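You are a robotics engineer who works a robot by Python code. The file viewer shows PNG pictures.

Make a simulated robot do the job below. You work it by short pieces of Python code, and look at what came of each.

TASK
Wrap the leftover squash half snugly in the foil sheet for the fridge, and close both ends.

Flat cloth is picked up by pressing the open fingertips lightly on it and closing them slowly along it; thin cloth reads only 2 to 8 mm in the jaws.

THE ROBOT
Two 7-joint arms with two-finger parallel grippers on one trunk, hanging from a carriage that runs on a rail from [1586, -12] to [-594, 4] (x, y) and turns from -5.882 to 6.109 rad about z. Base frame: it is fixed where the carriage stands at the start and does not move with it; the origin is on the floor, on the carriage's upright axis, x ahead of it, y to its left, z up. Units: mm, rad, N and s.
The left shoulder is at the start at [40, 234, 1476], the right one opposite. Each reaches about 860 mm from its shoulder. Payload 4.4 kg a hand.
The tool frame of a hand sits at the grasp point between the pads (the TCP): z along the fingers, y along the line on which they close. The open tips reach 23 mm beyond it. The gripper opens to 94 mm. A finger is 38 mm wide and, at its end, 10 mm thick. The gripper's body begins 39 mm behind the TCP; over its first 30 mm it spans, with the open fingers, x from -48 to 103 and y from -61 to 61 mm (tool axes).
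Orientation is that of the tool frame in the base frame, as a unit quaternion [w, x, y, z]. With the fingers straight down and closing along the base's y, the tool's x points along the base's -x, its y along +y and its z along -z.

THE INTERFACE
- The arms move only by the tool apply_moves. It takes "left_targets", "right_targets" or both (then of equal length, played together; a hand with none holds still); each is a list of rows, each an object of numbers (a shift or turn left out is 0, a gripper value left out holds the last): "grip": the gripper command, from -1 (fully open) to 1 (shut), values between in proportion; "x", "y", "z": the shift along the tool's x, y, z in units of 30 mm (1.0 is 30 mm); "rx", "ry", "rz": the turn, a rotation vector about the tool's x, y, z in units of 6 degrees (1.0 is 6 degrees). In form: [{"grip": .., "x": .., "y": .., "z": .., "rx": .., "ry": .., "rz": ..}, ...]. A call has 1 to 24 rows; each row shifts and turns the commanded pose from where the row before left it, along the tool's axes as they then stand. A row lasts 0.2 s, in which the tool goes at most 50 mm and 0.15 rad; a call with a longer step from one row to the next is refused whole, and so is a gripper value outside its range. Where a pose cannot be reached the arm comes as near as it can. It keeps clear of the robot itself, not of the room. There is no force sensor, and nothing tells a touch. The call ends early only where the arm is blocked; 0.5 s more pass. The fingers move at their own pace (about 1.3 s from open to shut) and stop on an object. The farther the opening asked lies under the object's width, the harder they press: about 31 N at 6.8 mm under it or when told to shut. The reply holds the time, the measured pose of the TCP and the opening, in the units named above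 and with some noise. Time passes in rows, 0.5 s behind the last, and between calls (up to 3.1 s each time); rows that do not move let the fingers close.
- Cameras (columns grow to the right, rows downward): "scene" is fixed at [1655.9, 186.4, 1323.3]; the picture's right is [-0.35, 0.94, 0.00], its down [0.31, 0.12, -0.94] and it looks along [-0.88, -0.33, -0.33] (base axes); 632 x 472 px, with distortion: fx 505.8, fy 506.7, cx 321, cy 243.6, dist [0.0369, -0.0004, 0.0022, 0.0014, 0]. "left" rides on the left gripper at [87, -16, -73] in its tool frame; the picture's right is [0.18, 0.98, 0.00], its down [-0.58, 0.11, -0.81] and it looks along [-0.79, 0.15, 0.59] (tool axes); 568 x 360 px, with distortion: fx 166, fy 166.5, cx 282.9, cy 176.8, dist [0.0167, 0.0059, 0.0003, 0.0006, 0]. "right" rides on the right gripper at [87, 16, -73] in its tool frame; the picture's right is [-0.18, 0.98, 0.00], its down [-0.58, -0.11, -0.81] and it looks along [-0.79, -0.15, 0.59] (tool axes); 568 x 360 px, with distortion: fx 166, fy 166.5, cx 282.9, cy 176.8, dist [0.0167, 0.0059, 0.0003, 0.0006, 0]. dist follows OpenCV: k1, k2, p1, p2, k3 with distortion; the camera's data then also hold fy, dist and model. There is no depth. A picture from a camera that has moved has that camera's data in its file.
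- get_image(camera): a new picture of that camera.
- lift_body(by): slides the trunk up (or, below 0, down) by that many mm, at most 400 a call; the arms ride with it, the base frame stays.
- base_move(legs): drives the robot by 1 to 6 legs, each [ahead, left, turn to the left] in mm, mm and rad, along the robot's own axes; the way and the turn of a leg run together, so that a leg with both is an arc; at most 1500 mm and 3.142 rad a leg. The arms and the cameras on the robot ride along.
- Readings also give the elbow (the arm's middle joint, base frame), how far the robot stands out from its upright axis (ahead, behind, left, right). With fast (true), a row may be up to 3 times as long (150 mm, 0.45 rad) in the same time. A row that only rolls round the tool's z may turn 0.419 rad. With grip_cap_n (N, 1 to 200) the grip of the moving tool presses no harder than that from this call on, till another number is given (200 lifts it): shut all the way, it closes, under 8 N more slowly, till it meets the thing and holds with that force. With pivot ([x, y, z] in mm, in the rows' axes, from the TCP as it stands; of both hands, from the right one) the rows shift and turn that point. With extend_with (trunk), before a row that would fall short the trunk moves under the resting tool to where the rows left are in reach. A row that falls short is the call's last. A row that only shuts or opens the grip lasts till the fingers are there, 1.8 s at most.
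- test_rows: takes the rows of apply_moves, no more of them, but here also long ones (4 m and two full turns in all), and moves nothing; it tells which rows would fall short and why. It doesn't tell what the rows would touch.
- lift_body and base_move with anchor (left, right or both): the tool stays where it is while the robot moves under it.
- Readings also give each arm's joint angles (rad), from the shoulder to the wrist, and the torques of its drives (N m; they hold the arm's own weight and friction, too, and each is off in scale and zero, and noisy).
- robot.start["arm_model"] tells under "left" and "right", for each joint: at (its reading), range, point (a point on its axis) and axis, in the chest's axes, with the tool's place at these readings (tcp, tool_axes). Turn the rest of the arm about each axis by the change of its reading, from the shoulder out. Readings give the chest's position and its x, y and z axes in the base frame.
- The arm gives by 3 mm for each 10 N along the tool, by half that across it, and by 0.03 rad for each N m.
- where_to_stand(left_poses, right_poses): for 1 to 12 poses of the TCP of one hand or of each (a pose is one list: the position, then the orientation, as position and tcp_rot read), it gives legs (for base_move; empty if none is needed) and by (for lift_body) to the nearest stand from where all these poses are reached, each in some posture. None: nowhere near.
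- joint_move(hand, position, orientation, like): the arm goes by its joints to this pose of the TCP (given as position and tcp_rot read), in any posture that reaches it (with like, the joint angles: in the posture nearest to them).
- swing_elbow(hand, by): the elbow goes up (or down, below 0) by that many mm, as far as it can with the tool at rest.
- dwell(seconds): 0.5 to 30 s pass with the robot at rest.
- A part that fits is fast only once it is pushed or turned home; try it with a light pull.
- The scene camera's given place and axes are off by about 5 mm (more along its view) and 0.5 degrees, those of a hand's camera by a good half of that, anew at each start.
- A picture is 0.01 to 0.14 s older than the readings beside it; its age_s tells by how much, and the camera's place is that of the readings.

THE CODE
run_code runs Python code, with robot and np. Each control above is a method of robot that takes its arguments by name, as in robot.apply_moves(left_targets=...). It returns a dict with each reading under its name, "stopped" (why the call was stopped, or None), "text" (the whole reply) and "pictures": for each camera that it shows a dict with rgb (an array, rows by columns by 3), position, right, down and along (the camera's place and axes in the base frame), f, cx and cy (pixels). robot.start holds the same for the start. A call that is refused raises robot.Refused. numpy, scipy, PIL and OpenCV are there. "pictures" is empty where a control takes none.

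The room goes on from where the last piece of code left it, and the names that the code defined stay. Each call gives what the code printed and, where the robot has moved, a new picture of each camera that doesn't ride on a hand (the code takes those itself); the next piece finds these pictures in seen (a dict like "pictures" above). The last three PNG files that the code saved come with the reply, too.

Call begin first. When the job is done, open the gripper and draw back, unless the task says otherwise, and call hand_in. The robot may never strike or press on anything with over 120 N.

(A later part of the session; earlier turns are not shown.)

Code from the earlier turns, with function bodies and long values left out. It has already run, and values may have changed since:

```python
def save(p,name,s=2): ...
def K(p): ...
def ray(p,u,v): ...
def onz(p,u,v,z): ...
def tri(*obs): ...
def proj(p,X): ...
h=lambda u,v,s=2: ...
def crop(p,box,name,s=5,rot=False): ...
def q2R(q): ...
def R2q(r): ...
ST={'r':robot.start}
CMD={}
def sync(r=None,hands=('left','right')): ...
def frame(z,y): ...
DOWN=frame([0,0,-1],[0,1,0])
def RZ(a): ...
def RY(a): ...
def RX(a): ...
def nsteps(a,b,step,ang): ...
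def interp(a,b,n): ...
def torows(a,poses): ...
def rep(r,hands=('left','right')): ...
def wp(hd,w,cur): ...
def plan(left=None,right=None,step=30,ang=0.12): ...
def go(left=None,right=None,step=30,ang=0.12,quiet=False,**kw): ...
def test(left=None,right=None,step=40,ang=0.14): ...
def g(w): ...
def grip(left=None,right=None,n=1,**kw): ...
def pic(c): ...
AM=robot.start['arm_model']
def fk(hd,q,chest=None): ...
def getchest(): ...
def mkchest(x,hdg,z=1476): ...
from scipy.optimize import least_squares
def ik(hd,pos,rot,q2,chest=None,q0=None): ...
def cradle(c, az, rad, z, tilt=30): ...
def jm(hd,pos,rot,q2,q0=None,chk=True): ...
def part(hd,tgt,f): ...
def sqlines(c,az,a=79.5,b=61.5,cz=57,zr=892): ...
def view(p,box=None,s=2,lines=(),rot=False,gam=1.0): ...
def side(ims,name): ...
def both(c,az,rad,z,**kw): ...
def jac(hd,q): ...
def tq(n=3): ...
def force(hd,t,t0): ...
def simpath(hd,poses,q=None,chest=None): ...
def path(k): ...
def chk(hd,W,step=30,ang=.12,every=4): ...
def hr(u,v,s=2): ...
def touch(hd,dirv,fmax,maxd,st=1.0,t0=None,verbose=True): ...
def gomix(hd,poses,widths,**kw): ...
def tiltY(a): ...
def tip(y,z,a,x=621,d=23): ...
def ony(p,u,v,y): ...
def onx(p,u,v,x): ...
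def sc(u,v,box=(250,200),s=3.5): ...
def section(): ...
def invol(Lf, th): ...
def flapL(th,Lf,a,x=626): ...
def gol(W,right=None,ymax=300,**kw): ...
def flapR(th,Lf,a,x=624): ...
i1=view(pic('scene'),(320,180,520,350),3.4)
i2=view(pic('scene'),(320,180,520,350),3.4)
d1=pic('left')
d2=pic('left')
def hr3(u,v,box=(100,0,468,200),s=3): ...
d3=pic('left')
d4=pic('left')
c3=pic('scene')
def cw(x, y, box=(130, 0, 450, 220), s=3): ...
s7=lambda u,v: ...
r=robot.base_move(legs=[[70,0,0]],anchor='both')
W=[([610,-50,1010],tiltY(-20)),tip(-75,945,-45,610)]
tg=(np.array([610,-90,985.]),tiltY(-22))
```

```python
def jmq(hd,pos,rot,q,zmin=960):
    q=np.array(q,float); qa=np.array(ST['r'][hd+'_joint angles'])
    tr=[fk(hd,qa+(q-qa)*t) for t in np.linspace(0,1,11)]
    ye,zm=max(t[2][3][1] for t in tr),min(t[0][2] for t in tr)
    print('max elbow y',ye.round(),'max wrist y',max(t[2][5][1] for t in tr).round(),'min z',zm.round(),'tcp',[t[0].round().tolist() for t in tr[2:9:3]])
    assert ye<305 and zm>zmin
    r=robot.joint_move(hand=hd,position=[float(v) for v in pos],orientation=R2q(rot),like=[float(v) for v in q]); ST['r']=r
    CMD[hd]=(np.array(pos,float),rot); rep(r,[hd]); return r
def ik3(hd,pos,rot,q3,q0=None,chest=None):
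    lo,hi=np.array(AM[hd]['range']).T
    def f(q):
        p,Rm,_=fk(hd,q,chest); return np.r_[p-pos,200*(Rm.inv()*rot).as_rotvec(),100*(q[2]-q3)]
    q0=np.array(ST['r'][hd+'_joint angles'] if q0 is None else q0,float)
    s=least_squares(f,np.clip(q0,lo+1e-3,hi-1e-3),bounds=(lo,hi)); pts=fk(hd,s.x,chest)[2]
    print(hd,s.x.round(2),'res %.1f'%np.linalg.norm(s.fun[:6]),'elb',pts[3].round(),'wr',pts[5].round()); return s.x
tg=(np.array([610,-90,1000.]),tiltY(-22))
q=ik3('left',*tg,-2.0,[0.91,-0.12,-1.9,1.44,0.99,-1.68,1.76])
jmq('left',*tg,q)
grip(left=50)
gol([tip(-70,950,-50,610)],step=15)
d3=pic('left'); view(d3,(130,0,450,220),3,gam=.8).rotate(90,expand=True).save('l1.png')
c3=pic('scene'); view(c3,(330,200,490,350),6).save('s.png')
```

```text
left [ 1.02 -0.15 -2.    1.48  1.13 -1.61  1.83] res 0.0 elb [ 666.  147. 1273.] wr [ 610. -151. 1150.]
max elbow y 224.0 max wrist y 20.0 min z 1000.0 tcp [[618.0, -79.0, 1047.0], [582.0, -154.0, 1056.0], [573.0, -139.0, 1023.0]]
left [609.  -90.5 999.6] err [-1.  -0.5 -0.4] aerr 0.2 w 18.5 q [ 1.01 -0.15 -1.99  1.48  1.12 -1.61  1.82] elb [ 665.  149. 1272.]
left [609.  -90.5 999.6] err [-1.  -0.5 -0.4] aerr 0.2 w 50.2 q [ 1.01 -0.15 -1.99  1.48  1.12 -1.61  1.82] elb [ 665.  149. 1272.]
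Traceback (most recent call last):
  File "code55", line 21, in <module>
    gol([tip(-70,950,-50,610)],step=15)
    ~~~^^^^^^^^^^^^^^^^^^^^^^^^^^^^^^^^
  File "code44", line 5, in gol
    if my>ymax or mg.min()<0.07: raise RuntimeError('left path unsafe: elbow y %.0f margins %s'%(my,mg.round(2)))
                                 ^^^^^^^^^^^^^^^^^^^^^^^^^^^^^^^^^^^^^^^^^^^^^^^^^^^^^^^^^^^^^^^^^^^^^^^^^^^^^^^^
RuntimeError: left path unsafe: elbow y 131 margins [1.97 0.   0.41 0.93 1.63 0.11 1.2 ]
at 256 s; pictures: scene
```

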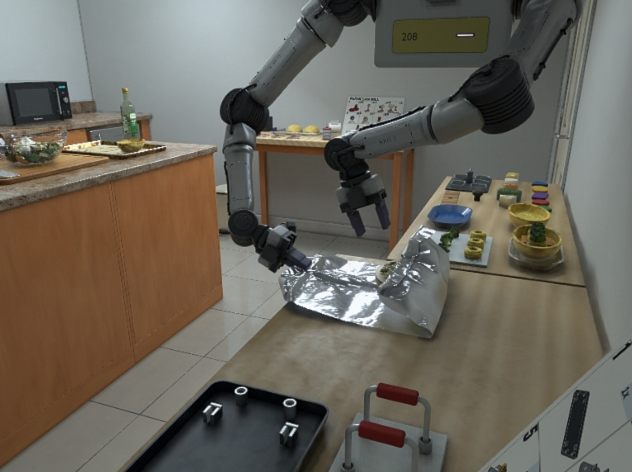

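```python
r=robot.base_move(legs=[[-30,0,-0.25]],anchor='both'); ST['r']=r; rep(r); print(r['robot x, y, heading'],r['chest position'])
chk('left',[tip(-70,950,-50,610),tip(-10,925,-50,610),tip(-70,905,-50,610)])
gol([tip(-70,950,-50,610)],step=15)
d3=pic('left'); view(d3,(130,0,450,220),3,gam=.8).rotate(90,expand=True).save('l1.png')
c3=pic('scene'); view(c3,(330,200,490,350),6).save('s.png')
```

```text
left [609.5 -89.6 999.6] err [-0.5  0.4 -0.4] aerr 0.2 w 50.2 q [ 1.05  0.08 -1.94  1.58  1.14 -1.58  1.93] elb [ 698.  139. 1279.]
right [ 623.4 -255.3  883.3] err [-0.6  2.5  0.6] aerr 0.4 w 1.6 q [ 0.5   0.53 -1.25  0.95  2.3  -1.09 -0.61] elb [ 397. -440. 1182.]
[289.4, -0.8, -0.248] [290.3, -1.2, 1475.1]
left n 11 max elb y 121.0 max wrist y -152.0 min margin [1.93 0.17 0.46 0.84 1.56 0.13 1.1 ] end [ 0.86 -0.23 -2.11  0.88  1.25 -1.79  1.67] [ 612.   42. 1230.]
left [611.2 -86.7 967.5] err [1.2 0.9 2.7] aerr 0.4 w 50.2 q [ 0.94 -0.16 -2.04  1.1   1.28 -1.88  1.78] elb [ 642.   59. 1250.]
at 261 s; pictures: scene, l1.png, s.png
```

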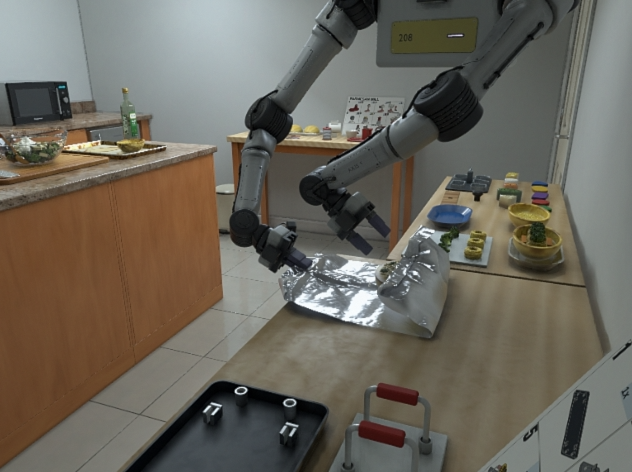

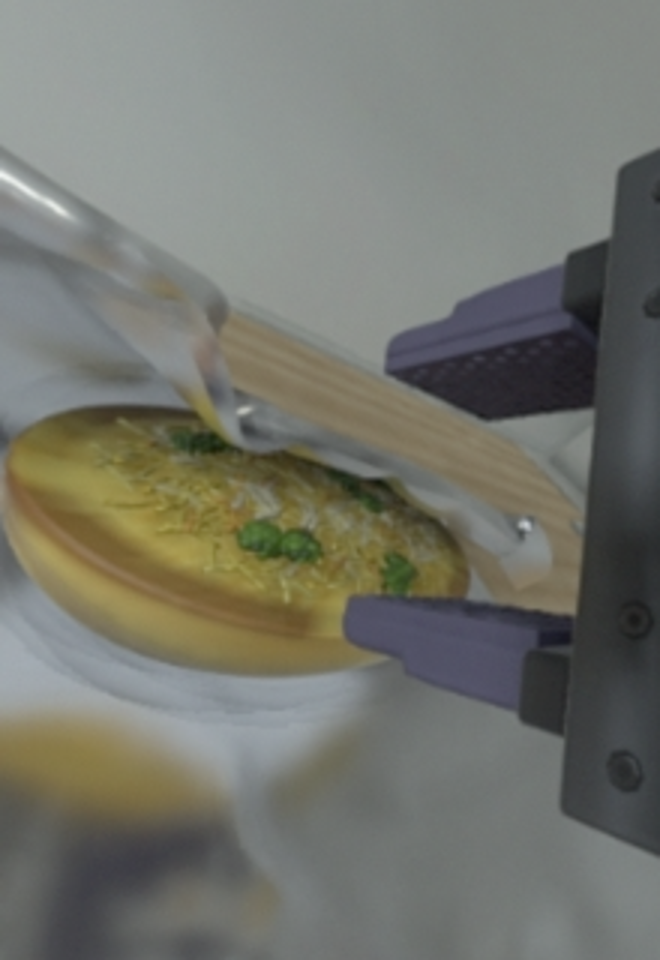

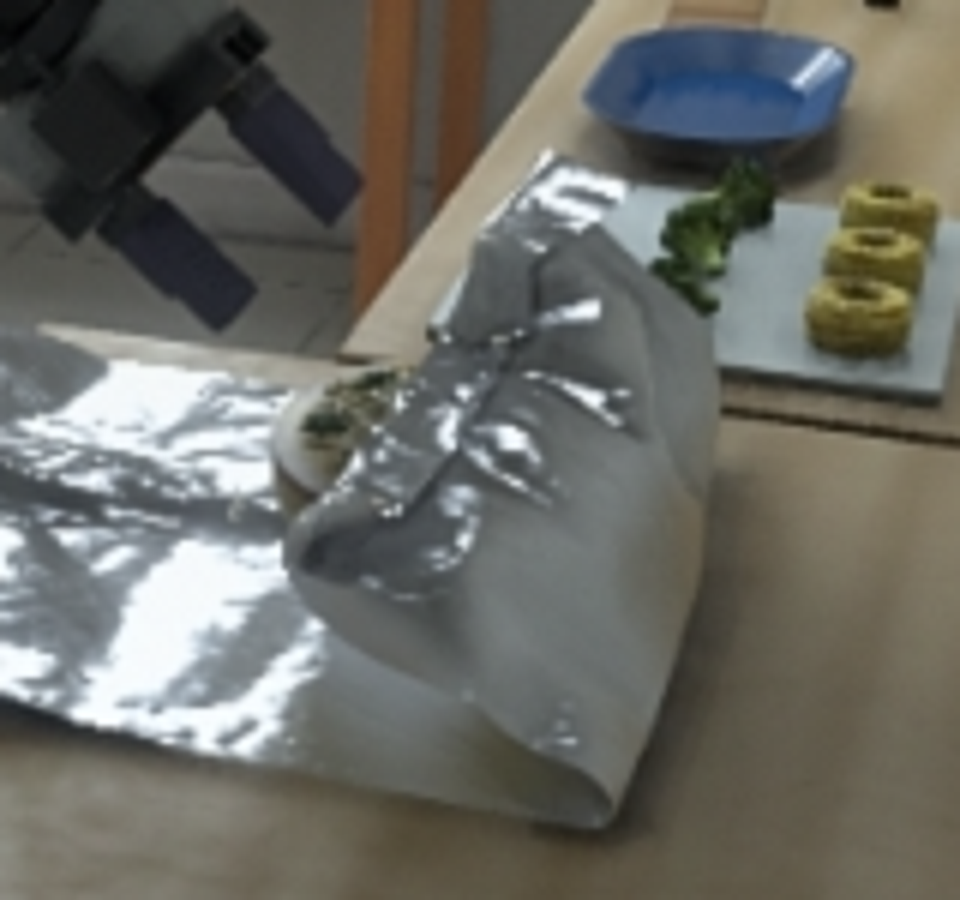

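```python
def ccw(x,y,box=(130,0,450,220),s=3):
    W_=(box[2]-box[0])*s; u,v=h(W_-1-y,x,s); return u+box[0],v+box[1]
s6=lambda u,v: sc(u,v,(330,200),6)
print('kink top',tri((d3,*ccw(218,315)),(d1,*hr3(645,340)),(c3,*s6(480,243))))
print('kink bot',tri((d3,*ccw(240,445)),(c3,*s6(432,335))))
print('near end',[onx(c3,*s6(548,155),x) for x in (462,480,500)])
print([ony(d3,*ccw(10,200),y) for y in (-10,0,10)],[onz(d1,*hr3(607,598),z).round() for z in (940,950,960)])
print('far end',tri((d3,*ccw(548,560)),(c3,*s6(287,560))), tri((d3,*ccw(520,588)),(c3,*s6(300,590))))
print('mid',tri((d3,*ccw(385,478)),(d2,*hr3(480,260))))
```

```text
kink top (array([567.3,  -8.6, 949.5]), [1.9, 1.6, 1.3])
kink bot (array([585.7, -18.7, 918.3]), [2.7, 2.7])
near end [array([462. ,  -1.2, 953.1]), array([480. ,   1.6, 958.6]), array([500. ,   4.8, 964.8])]
[array([530.3, -10. , 955.6]), array([530.9,   0. , 952.6]), array([531.5,  10. , 949.6])] [array([510.,  -3., 940.]), array([507.,  -3., 950.]), array([504.,  -2., 960.])]
far end (array([762.4, -26.3, 900.1]), [3.9, 3.9]) (array([749.4, -27.9, 882.1]), [0.6, 0.6])
mid (array([638.6, -15.9, 922.1]), [2.1, 2.1])
at 261 s; pictures: none, as the robot has not moved
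```

```python
grip(left=62)
W=[tip(-50,975,-55,548),tip(-15,952,-55,548),tip(14,936,-55,548)]
chk('left',W)
gol(W[:2],step=10)
i1=view(pic('left'),(160,0,420,200),3,gam=.8).rotate(90,expand=True)
gol(W[2:],step=6)
i2=view(pic('left'),(160,0,420,200),3,gam=.8).rotate(90,expand=True)
side([i1,i2],'a.png')
c3=pic('scene'); view(c3,(330,200,490,350),6).save('s.png')
```

```text
left [611.3 -86.6 967.5] err [1.3 1.  2.7] aerr 0.5 w 62.2 q [ 0.95 -0.16 -2.04  1.1   1.28 -1.88  1.78] elb [ 644.   60. 1252.]
left n 7 max elb y 116.0 max wrist y -138.0 min margin [2.03 0.25 0.45 1.13 1.51 0.   1.01] end [ 0.88 -0.02 -2.11  1.37  1.28 -1.92  1.99] [ 647.  116. 1224.]
Traceback (most recent call last):
  File "code58", line 5, in <module>
    gol(W[:2],step=10)
    ~~~^^^^^^^^^^^^^^^
  File "code44", line 5, in gol
    if my>ymax or mg.min()<0.07: raise RuntimeError('left path unsafe: elbow y %.0f margins %s'%(my,mg.round(2)))
                                 ^^^^^^^^^^^^^^^^^^^^^^^^^^^^^^^^^^^^^^^^^^^^^^^^^^^^^^^^^^^^^^^^^^^^^^^^^^^^^^^^
RuntimeError: left path unsafe: elbow y 95 margins [2.03 0.25 0.48 1.13 1.51 0.   1.01]
at 262 s; pictures: scene
```

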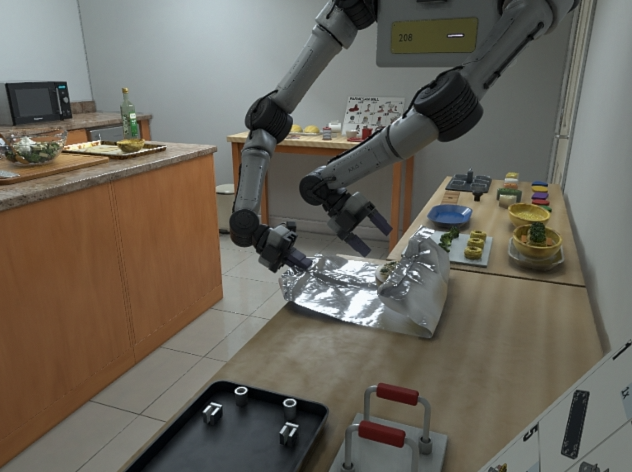

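```python
test(left=W)
go(left=W[:2],step=10)
i1=view(pic('left'),(160,0,420,200),3,gam=.8).rotate(90,expand=True)
go(left=W[2:],step=6)
i2=view(pic('left'),(160,0,420,200),3,gam=.8).rotate(90,expand=True)
side([i1,i2],'a.png')
c3=pic('scene'); view(c3,(330,200,490,350),6).save('s.png')
```

```text
left every row is in reach
left [547.1 -33.3 965.7] err [-0.9  0.5  0.5] aerr 0.6 w 62.2 q [ 0.93 -0.09 -2.14  1.34  1.36 -1.9   2.  ] elb [ 652.   86. 1240.]
left [546.2  -5.5 950.2] err [-1.8 -0.7  1. ] aerr 0.6 w 61.8 q [ 0.92 -0.04 -2.18  1.38  1.34 -1.86  2.02] elb [ 654.  104. 1236.]
at 268 s; pictures: scene, a.png, s.png
```

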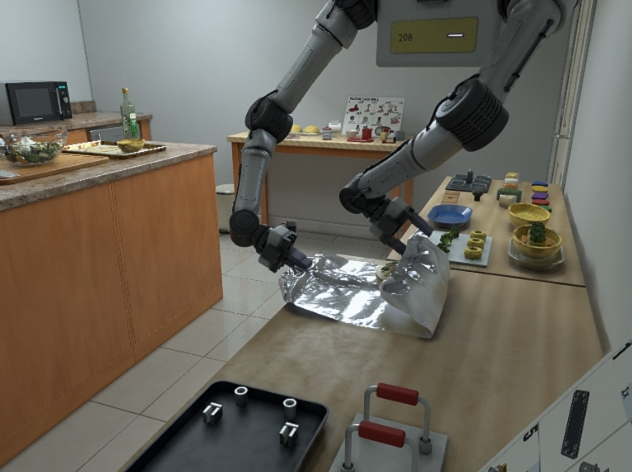

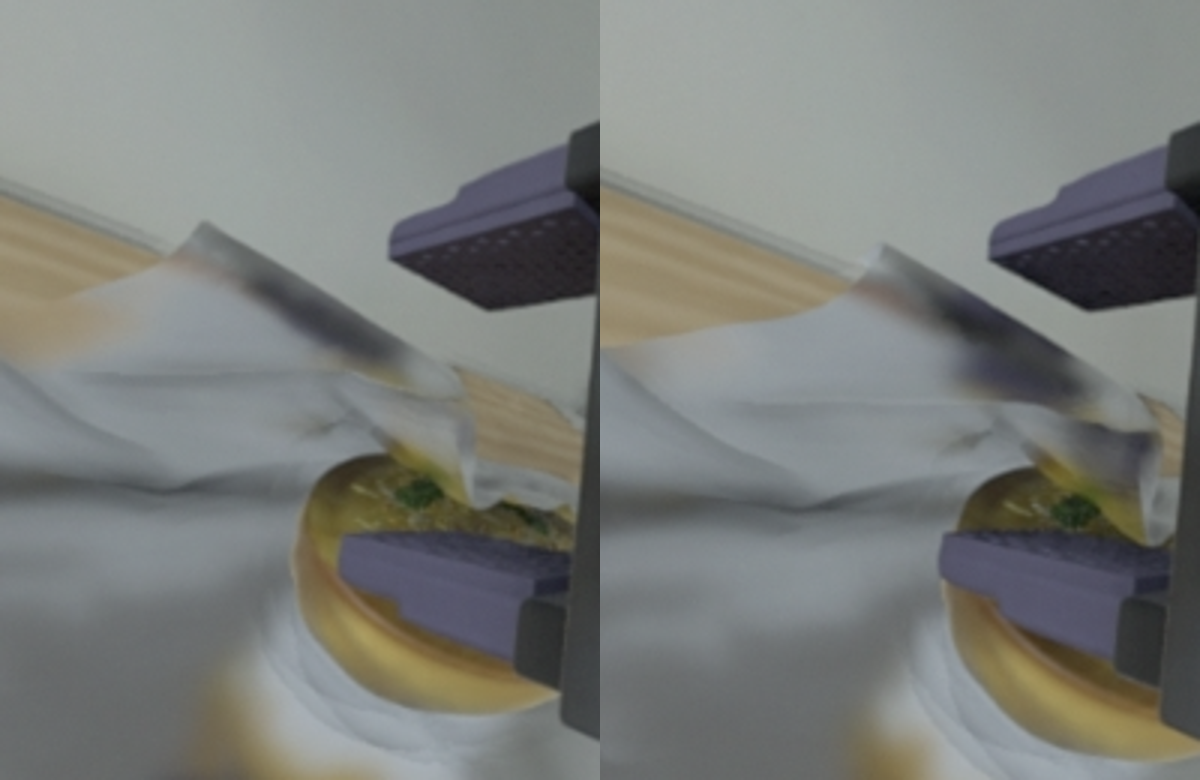

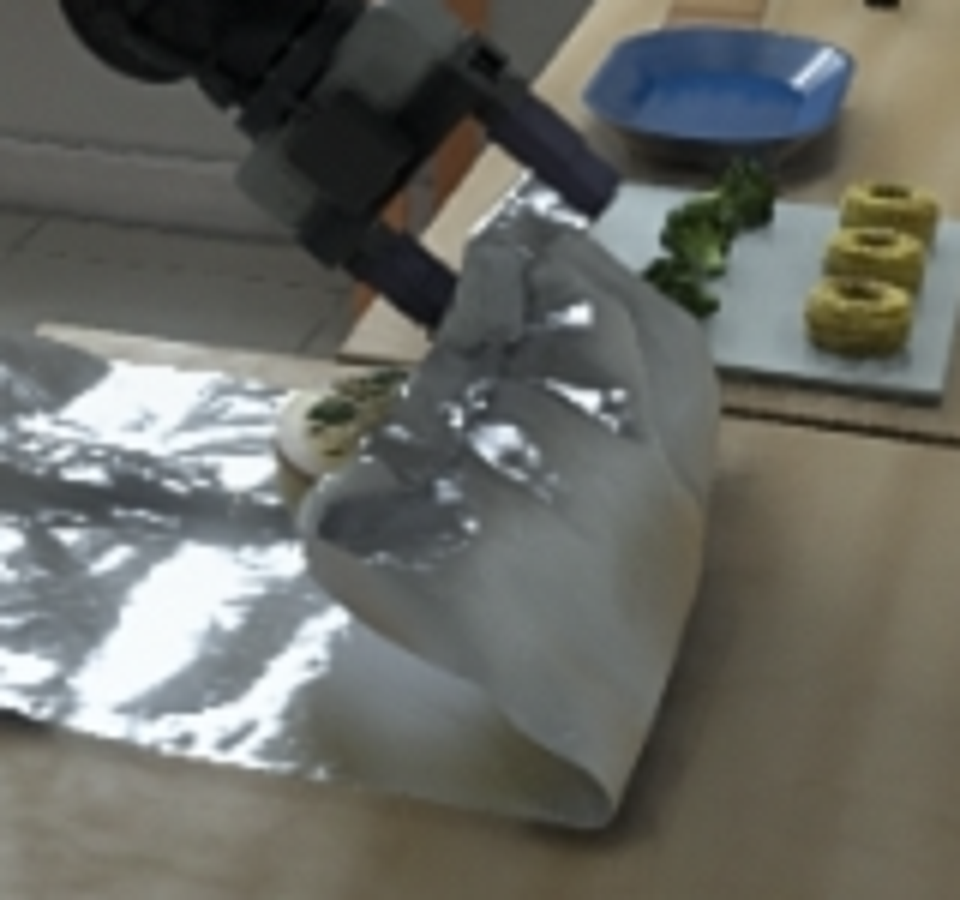

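```python
go(left=[tip(18,936,-55,548)],step=4,quiet=True)
grip(left=0,n=8); grip(left=0)
i1=view(pic('left'),(160,0,420,200),3,gam=.8).rotate(90,expand=True)
t0=tq(2)
go(left=[tip(-10,924,-58,548)],step=5); print(force('left',tq(1),t0))
go(left=[tip(-30,912,-60,548)],step=4); print(force('left',tq(1),t0))
i2=view(pic('left'),(160,0,420,200),3,gam=.8).rotate(90,expand=True)
side([i1,i2],'a.png')
c3=pic('scene'); view(c3,(330,200,490,350),6).save('s.png')
c2=pic('right'); view(c2,(120,0,420,200),3,gam=.8).rotate(90,expand=True).save('r.png')
```

```text
left [ 5.460e+02 -6.000e-01  9.476e+02] err [-2.   0.2 -1.6] aerr 0.0 w 1.8 q [ 0.92 -0.04 -2.18  1.38  1.34 -1.86  2.01] elb [ 652.  108. 1235.]
left [ 5.460e+02 -6.000e-01  9.476e+02] err [-2.   0.2 -1.6] aerr 0.0 w 1.8 q [ 0.92 -0.04 -2.18  1.38  1.34 -1.86  2.01] elb [ 652.  108. 1235.]
left [547.2 -29.  935.6] err [-0.8  0.5 -0.6] aerr 0.3 w 1.8 q [ 0.87 -0.13 -2.18  1.2   1.35 -1.9   1.94] elb [ 631.   77. 1224.]
[ 0.   0.9 -0.3]
left [546.5 -49.3 924.5] err [-1.5  0.6  1. ] aerr 0.3 w 1.8 q [ 0.82 -0.21 -2.19  1.02  1.35 -1.91  1.85] elb [ 608.   54. 1215.]
[ 0.5  2.  -0.6]
at 282 s; pictures: scene, a.png, s.png, r.png
```

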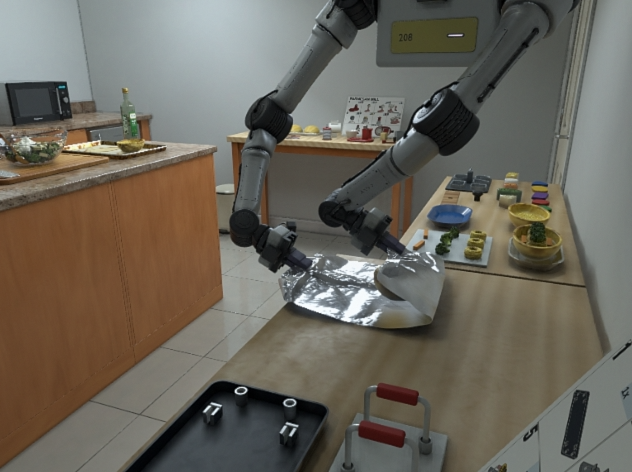

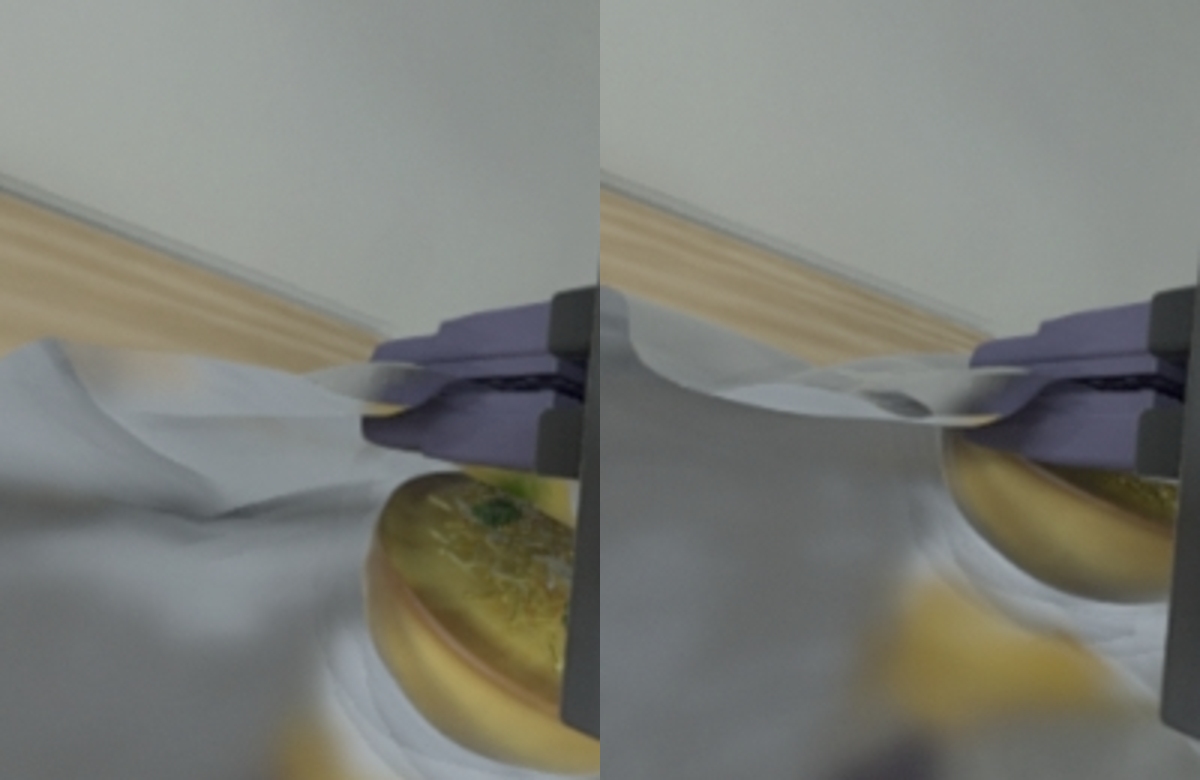

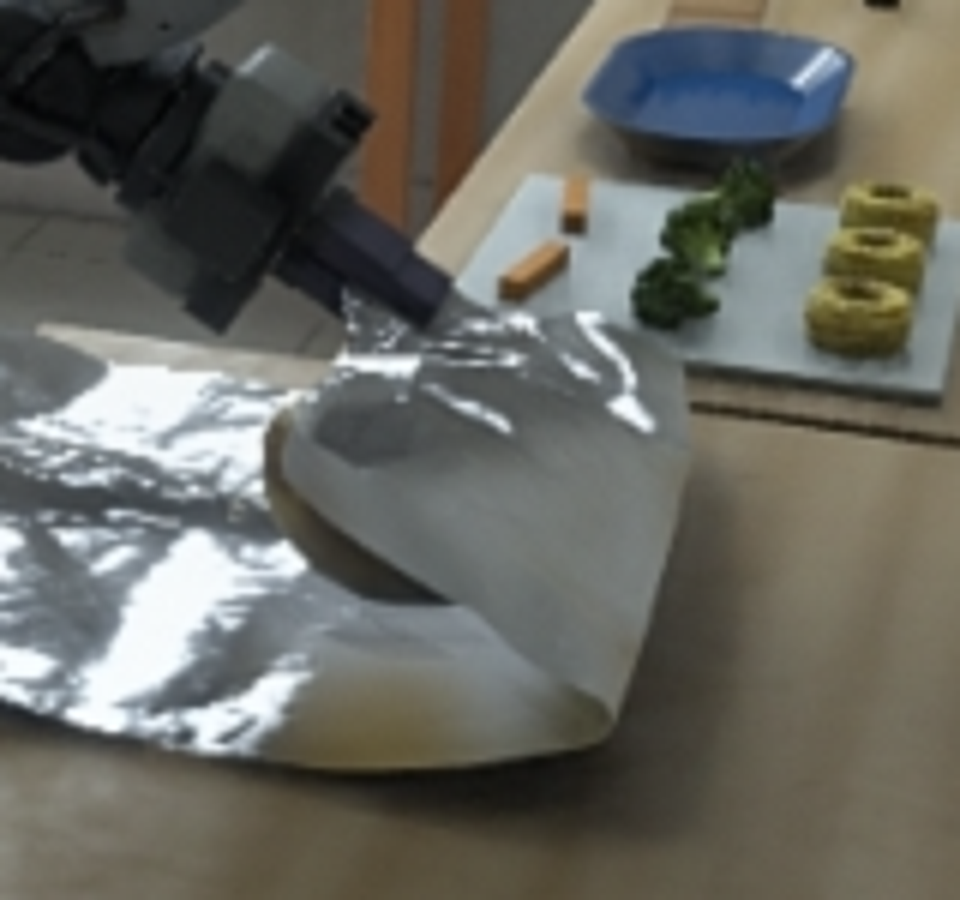

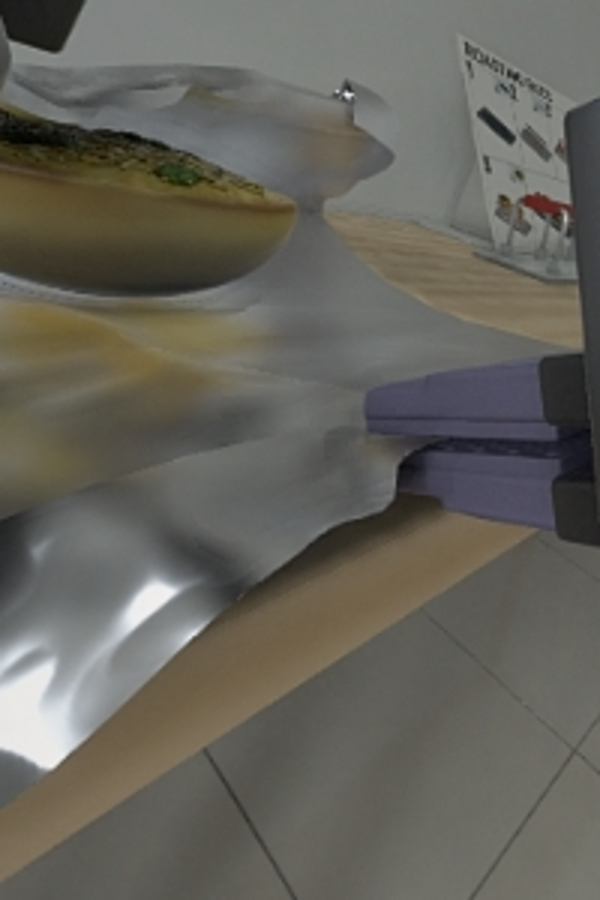

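```python
go(left=[tip(-28,916,-60,548)],step=4,quiet=True)
grip(left=16,n=2)
go(left=[tip(-72,936,-58,548)],step=6,quiet=True)
go(left=[tip(-90,940,-55,560),tip(-90,935,-55,650)],step=12)
grip(left=50)
d3=pic('left'); view(d3,(130,0,450,220),3,gam=.8).rotate(90,expand=True).save('l1.png')
c3=pic('scene'); view(c3,(330,200,490,350),6).save('s.png')
c2=pic('right'); view(c2,(120,0,420,200),3,gam=.8).rotate(90,expand=True).save('r.png')
```

```text
left [546.  -47.9 927.5] err [-2.  0.  0.] aerr 0.4 w 14.8 q [ 0.83 -0.2  -2.19  1.05  1.35 -1.92  1.87] elb [ 609.   55. 1216.]
left [ 648.2 -106.8  946.6] err [-1.8  2.  -1.6] aerr 0.5 w 15.3 q [ 0.9  -0.33 -2.14  0.66  1.31 -1.86  1.52] elb [ 602.    8. 1244.]
left [ 648.3 -106.4  946.8] err [-1.7  2.4 -1.4] aerr 0.5 w 50.3 q [ 0.9  -0.33 -2.14  0.66  1.31 -1.86  1.52] elb [ 602.    9. 1247.]
at 289 s; pictures: scene, l1.png, s.png, r.png
```

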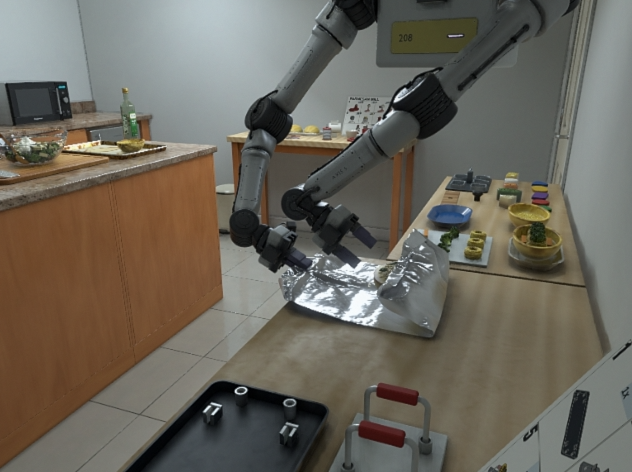

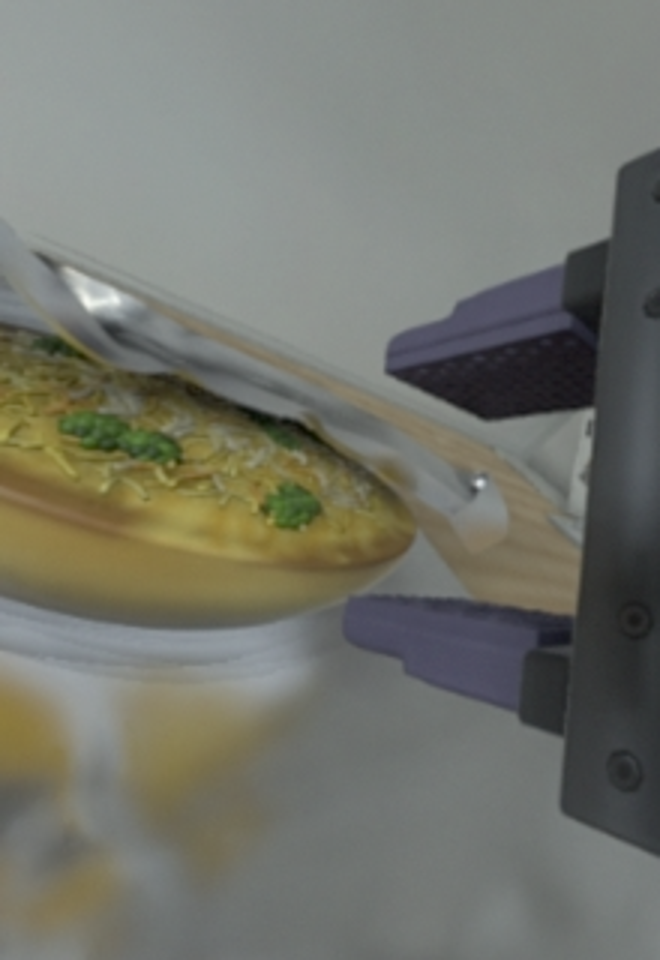

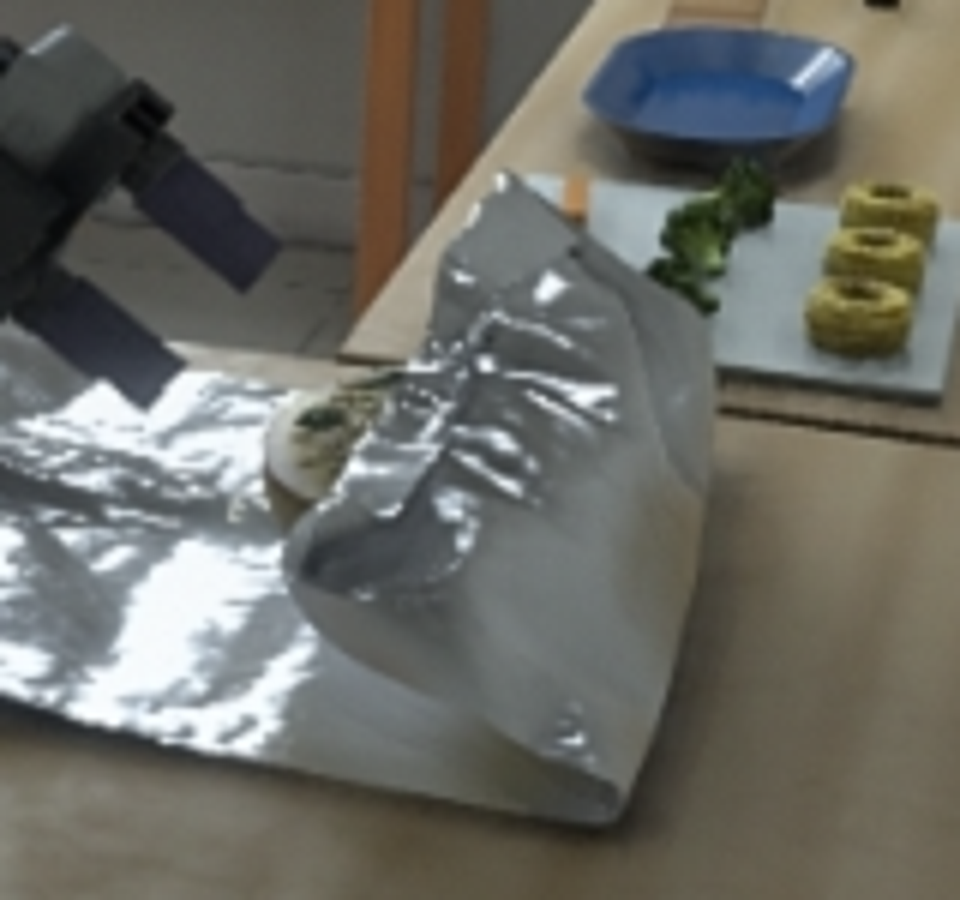

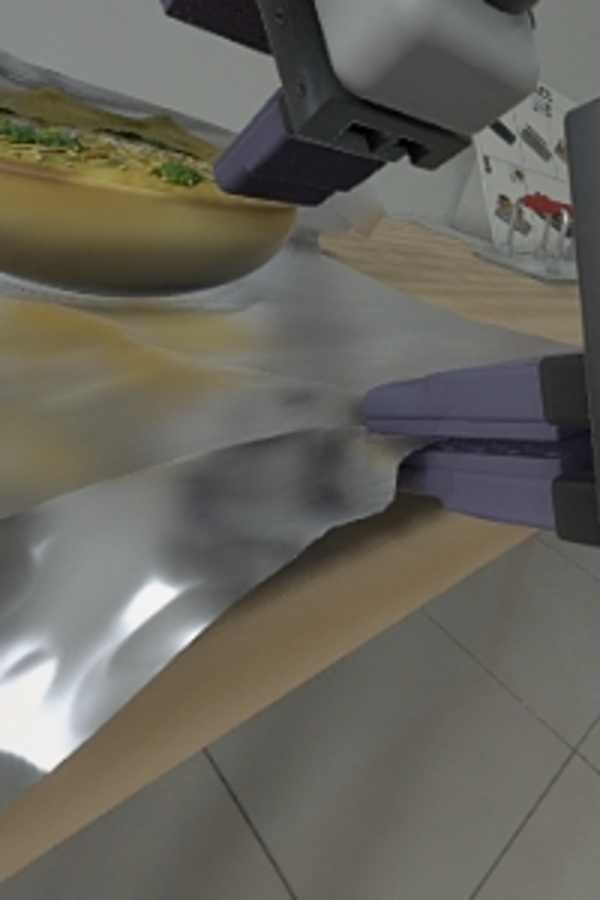

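```python
go(left=[([620,-95,1010],tiltY(-25))],step=20)
tg=(np.array([625,130,1020.]),tiltY(20))
q=ik3('left',*tg,-0.2,[0,0.1,-0.2,1.8,0.4,-1.8,0.3])
jmq('left',*tg,q)
grip(left=0)
W=[tip(125,880,45,630),tip(110,850,45,630)]
chk('left',W)
gol(W,step=15)
d3=pic('left'); view(d3,(130,0,450,220),3,gam=.8).rotate(-90,expand=True).save('l1.png')
c3=pic('scene'); view(c3,(350,200,510,350),6).save('s.png')
```

```text
left [ 618.6  -94.1 1010.5] err [-1.4  0.9  0.5] aerr 0.3 w 50.3 q [ 1.12  0.04 -2.    1.54  1.25 -1.56  1.93] elb [ 704.  120. 1301.]
left [-0.28  0.41 -0.2   2.16  0.61 -1.57  0.67] res 0.0 elb [ 359.  371. 1133.] wr [ 625.  185. 1172.]
max elbow y 371.0 max wrist y 185.0 min z 1008.0 tcp [[548.0, -138.0, 1027.0], [555.0, -135.0, 1056.0], [612.0, -11.0, 1035.0]]
Traceback (most recent call last):
  File "code62", line 5, in <module>
    jmq('left',*tg,q)
    ~~~^^^^^^^^^^^^^^
  File "code55", line 7, in jmq
    assert ye<305 and zm>zmin
           ^^^^^^^^^^^^^^^^^^
AssertionError
at 291 s; pictures: scene
```

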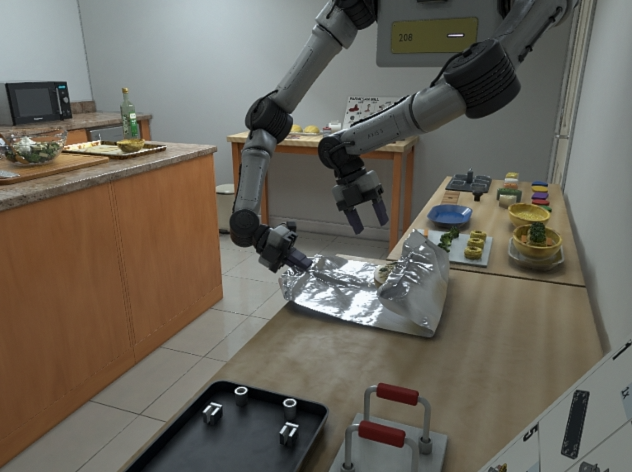

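```python
tg=(np.array([625,90,1010.]),tiltY(10))
for q3 in (-0.2,0.0,0.15): q=ik3('left',*tg,q3,[0,0.1,-0.2,1.8,0.4,-1.8,0.3])
q=ik3('left',*tg,-0.05,[0,0.1,-0.2,1.8,0.4,-1.8,0.3])
jmq('left',*tg,q)
r=robot.base_move(legs=[[15,0,0.125]],anchor='both'); ST['r']=r; rep(r); print(r['robot x, y, heading'],r['chest position'])
```

```text
left [-0.23  0.12 -0.2   2.12  0.23 -1.78  0.53] res 0.0 elb [ 341.  268. 1105.] wr [ 625.  118. 1170.]
left [-0.26 -0.16 -0.    2.12  0.02 -1.82  0.21] res 0.0 elb [ 309.  175. 1109.] wr [ 625.  118. 1170.]
left [-0.24 -0.36  0.15  2.12 -0.14 -1.81 -0.03] res 0.0 elb [ 301.  106. 1125.] wr [ 625.  118. 1170.]
left [-0.26 -0.09 -0.05  2.12  0.07 -1.82  0.29] res 0.0 elb [ 315.  199. 1106.] wr [ 625.  118. 1170.]
max elbow y 199.0 max wrist y 118.0 min z 1008.0 tcp [[541.0, -182.0, 1051.0], [565.0, -218.0, 1120.0], [645.0, -86.0, 1076.0]]
left [ 625.4   90.  1010.5] err [0.4 0.  0.5] aerr 0.3 w 50.3 q [-0.26 -0.08 -0.05  2.12  0.08 -1.82  0.3 ] elb [ 315.  200. 1110.]
left [ 625.3   90.5 1010. ] err [0.3 0.5 0. ] aerr 0.2 w 50.3 q [-0.23 -0.1  -0.16  2.08  0.04 -1.82  0.27] elb [ 310.  192. 1107.]
right [ 623.6 -255.   883.1] err [-0.4  2.8  0.4] aerr 0.5 w 1.6 q [ 0.36  0.68 -1.17  1.11  2.35 -0.99 -0.63] elb [ 409. -468. 1189.]
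[305.0, -2.2, -0.121] [305.1, -1.6, 1476.0]
at 298 s; pictures: scene
```

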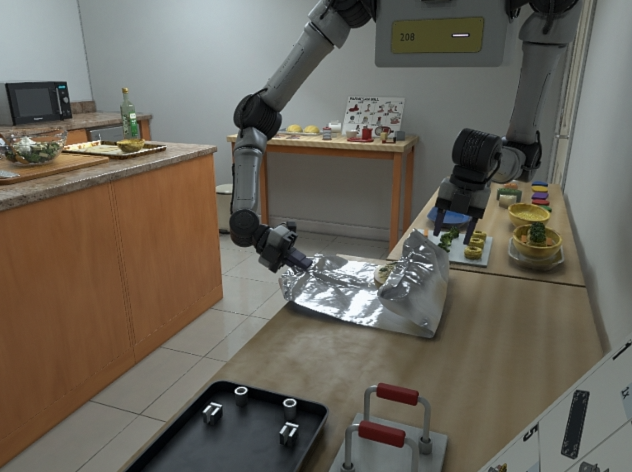

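```python
r=robot.base_move(legs=[[20,0,0.2]],anchor='both'); ST['r']=r; rep(r); print(r['robot x, y, heading'],r['chest position'])
grip(left=0)
W=[tip(130,930,40,630),tip(115,870,45,630),tip(108,851,45,630)]
chk('left',W)
gol(W,step=15)
d3=pic('left'); view(d3,(130,0,450,220),3,gam=.8).rotate(-90,expand=True).save('l1.png')
c3=pic('scene'); view(c3,(350,200,510,350),6).save('s.png')
```

```text
left [ 624.3   89.  1008.6] err [-0.7 -1.  -1.4] aerr 0.4 w 50.3 q [-0.19 -0.12 -0.32  2.01 -0.   -1.83  0.22] elb [ 307.  176. 1107.]
right [ 623.  -255.5  883. ] err [-1.   2.3  0.3] aerr 0.8 w 1.6 q [ 0.1   0.85 -1.01  1.28  2.48 -0.86 -0.74] elb [ 443. -492. 1210.]
[323.5, 0.6, 0.082] [323.1, -3.1, 1476.0]
left [ 624.6   89.2 1008.7] err [-0.4 -0.8 -1.3] aerr 0.4 w 0.1 q [-0.19 -0.12 -0.32  2.01 -0.   -1.83  0.22] elb [ 307.  176. 1107.]
left n 9 max elb y 211.0 max wrist y 249.0 min margin [0.94 0.29 2.33 0.53 2.14 0.23 2.72] end [-0.14 -0.08  0.05  1.43  0.71 -1.45 -0.28] [ 328.  205. 1102.]
left [628.5 124.5 866.4] err [-1.5  0.2 -0.9] aerr 0.4 w 0.1 q [-0.14 -0.07  0.04  1.44  0.72 -1.45 -0.26] elb [ 326.  207. 1100.]
at 306 s; pictures: scene, l1.png, s.png
```

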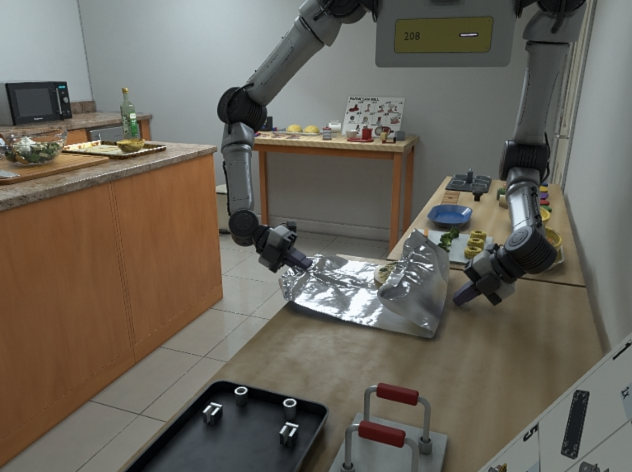

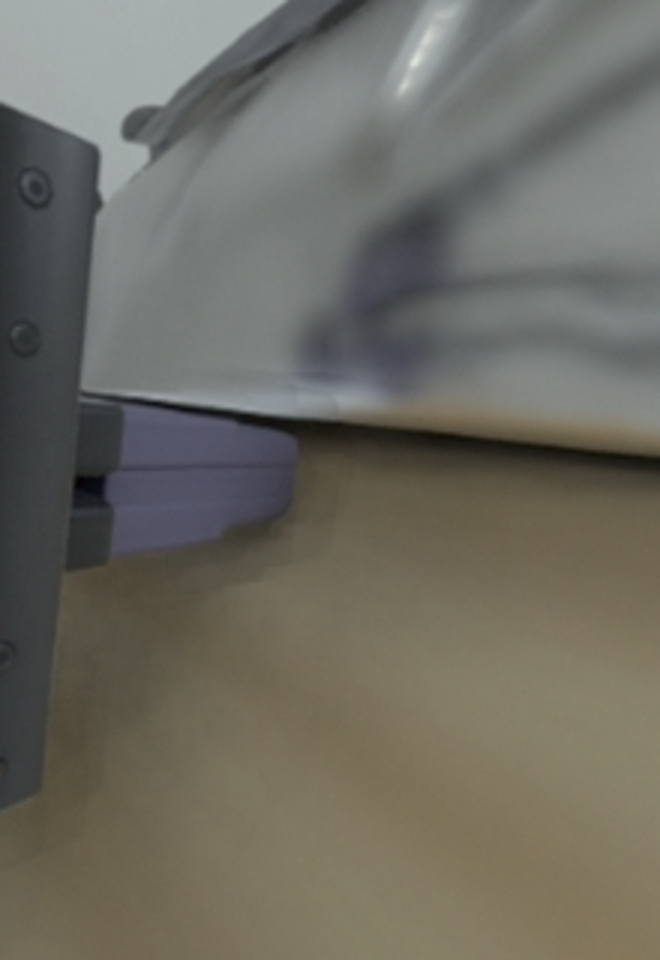

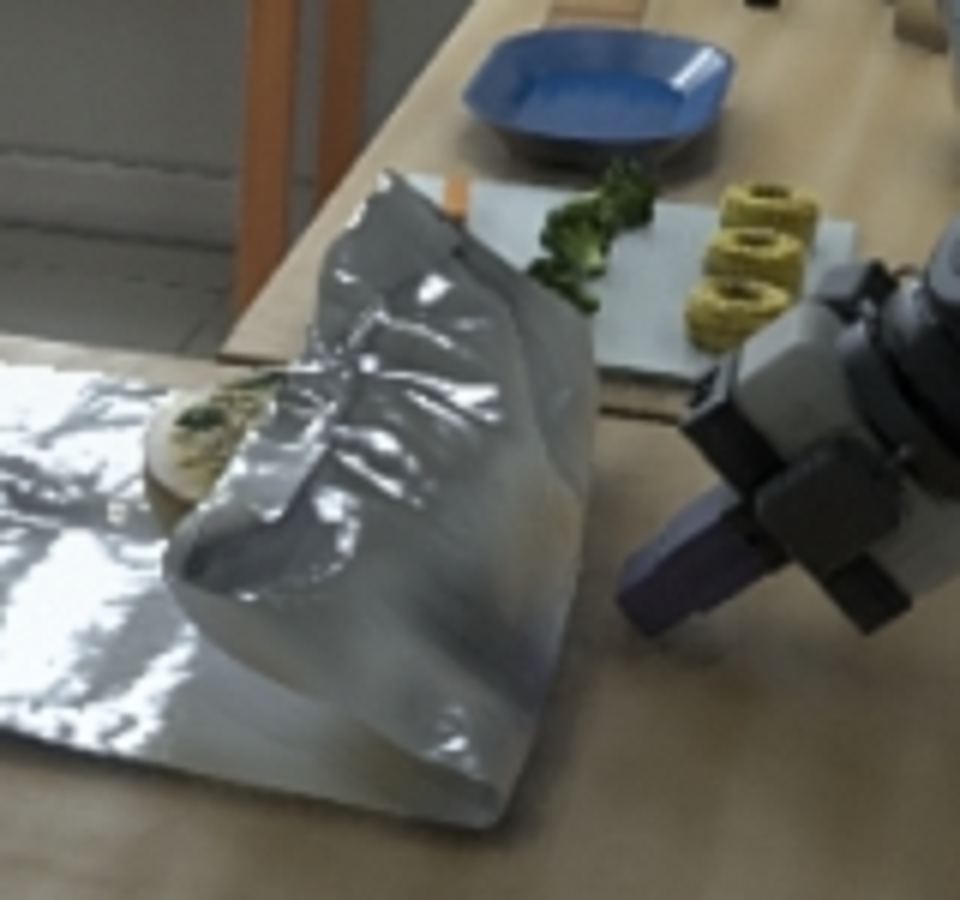

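```python
t0=tq(2)
gol([tip(84,850,45,630),tip(76,856,45,630)],step=5)
i1=view(pic('scene'),(360,210,490,350),5)
gol([tip(66,866,45,630),tip(58,874,45,630)],step=4); print(force('left',tq(1),t0))
i2=view(pic('scene'),(360,210,490,350),5); side([i1,i2],'s.png')
d3=pic('left'); c2=pic('right'); side([view(d3,(160,0,420,200),3,gam=.8).rotate(-90,expand=True),view(c2,(160,0,420,200),3,gam=.8).rotate(90,expand=True)],'a.png')
```

```text
left [629.2  93.  872. ] err [-0.8  0.7 -0.3] aerr 0.5 w 0.1 q [-0.16 -0.12  0.01  1.46  0.66 -1.43 -0.24] elb [ 323.  189. 1100.]
left [628.   73.8 890.8] err [-2.  -0.5  0.5] aerr 0.5 w 0.1 q [-0.17 -0.15 -0.01  1.52  0.63 -1.46 -0.18] elb [ 320.  175. 1108.]
[-0.6  3.4  1.3]
at 311 s; pictures: scene, s.png, a.png
```

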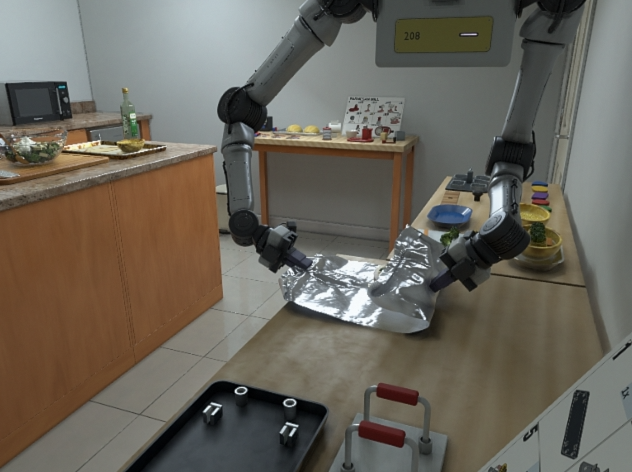

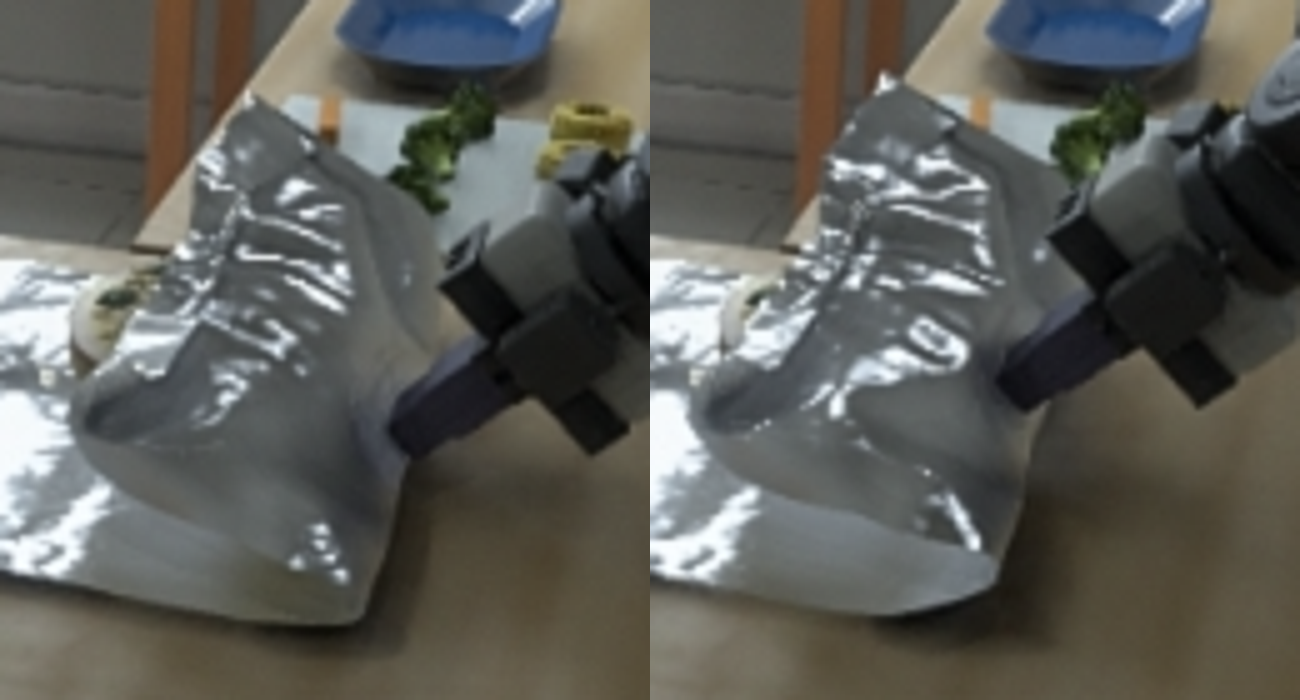

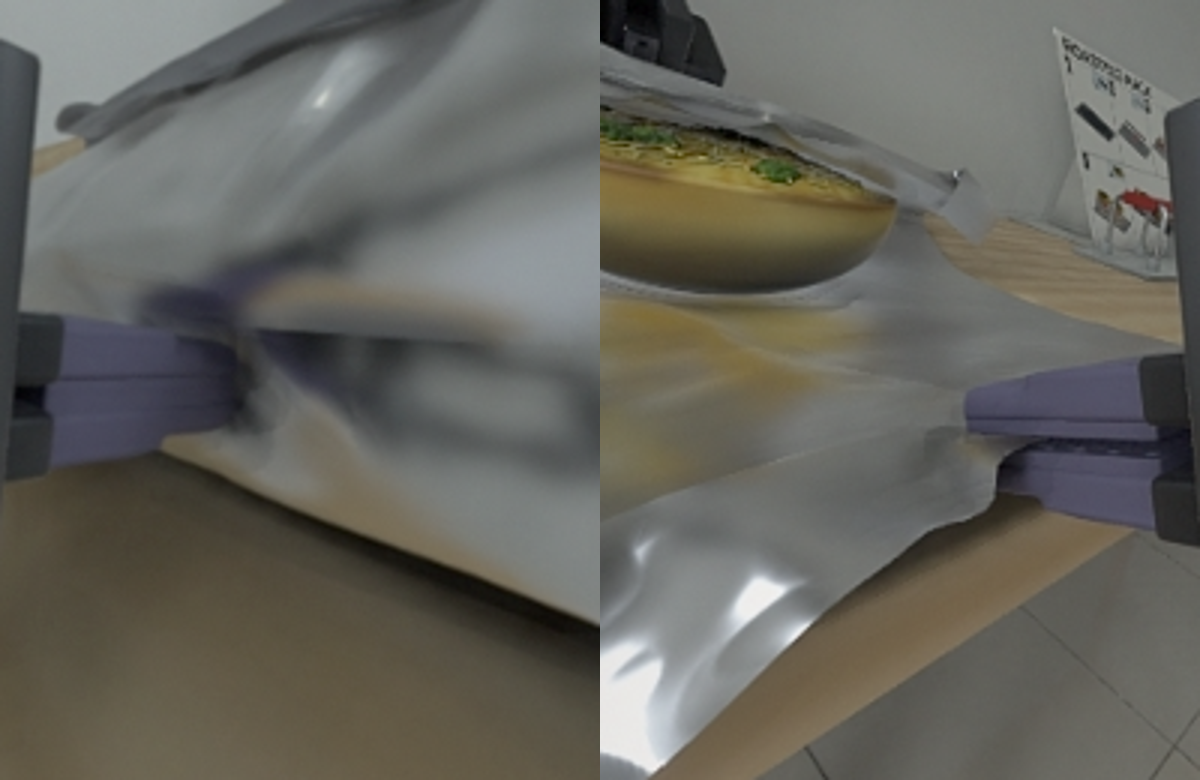

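```python
gol([tip(56,880,62,630)],step=4,ang=.05); print(force('left',tq(1),t0))
S2=np.array([625,-13.])
W2=[flapR(th,Lf,a) for th,Lf,a in ((20,229,-62),(35,229,-55),(50,229,-42),(65,229,-28),(80,229,-14),(95,229,-4),(110,229,0),(125,230,3),(140,230,5),(155,231,5),(162,232,5))]
chk('right',W2); test(right=W2)
go(right=W2[:7],step=10)
i1=view(pic('scene'),(330,180,500,350),4)
go(right=W2[7:9],step=6)
i2=view(pic('scene'),(330,180,500,350),4); side([i1,i2],'s.png')
```

```text
left [629.3  75.8 890.4] err [-0.7 -0.5 -0.4] aerr 0.4 w 0.1 q [-0.13 -0.14  0.08  1.37  0.93 -1.52 -0.35] elb [ 335.  187. 1104.]
[ 0.1  1.7 -0.3]
right n 23 max elb y -254.0 max wrist y 63.0 min margin [1.25 0.59 0.85 0.32 0.4  0.44 1.29] end [ 0.76  0.19 -1.71  1.66  0.75 -1.49  1.68] [ 637. -254. 1202.]
right every row is in reach
right [ 627.1  -28.5 1038.8] err [ 3.1  3.2 -1.2] aerr 0.6 w 1.6 q [ 0.76  0.46 -1.57  2.04  0.76 -1.58  1.66] elb [ 631. -351. 1223.]
right [ 626.4   28.4 1001.4] err [ 2.4  3.  -1.2] aerr 0.8 w 1.6 q [ 0.74  0.26 -1.61  1.81  0.75 -1.61  1.67] elb [ 636. -279. 1202.]
at 325 s; pictures: scene, s.png
```

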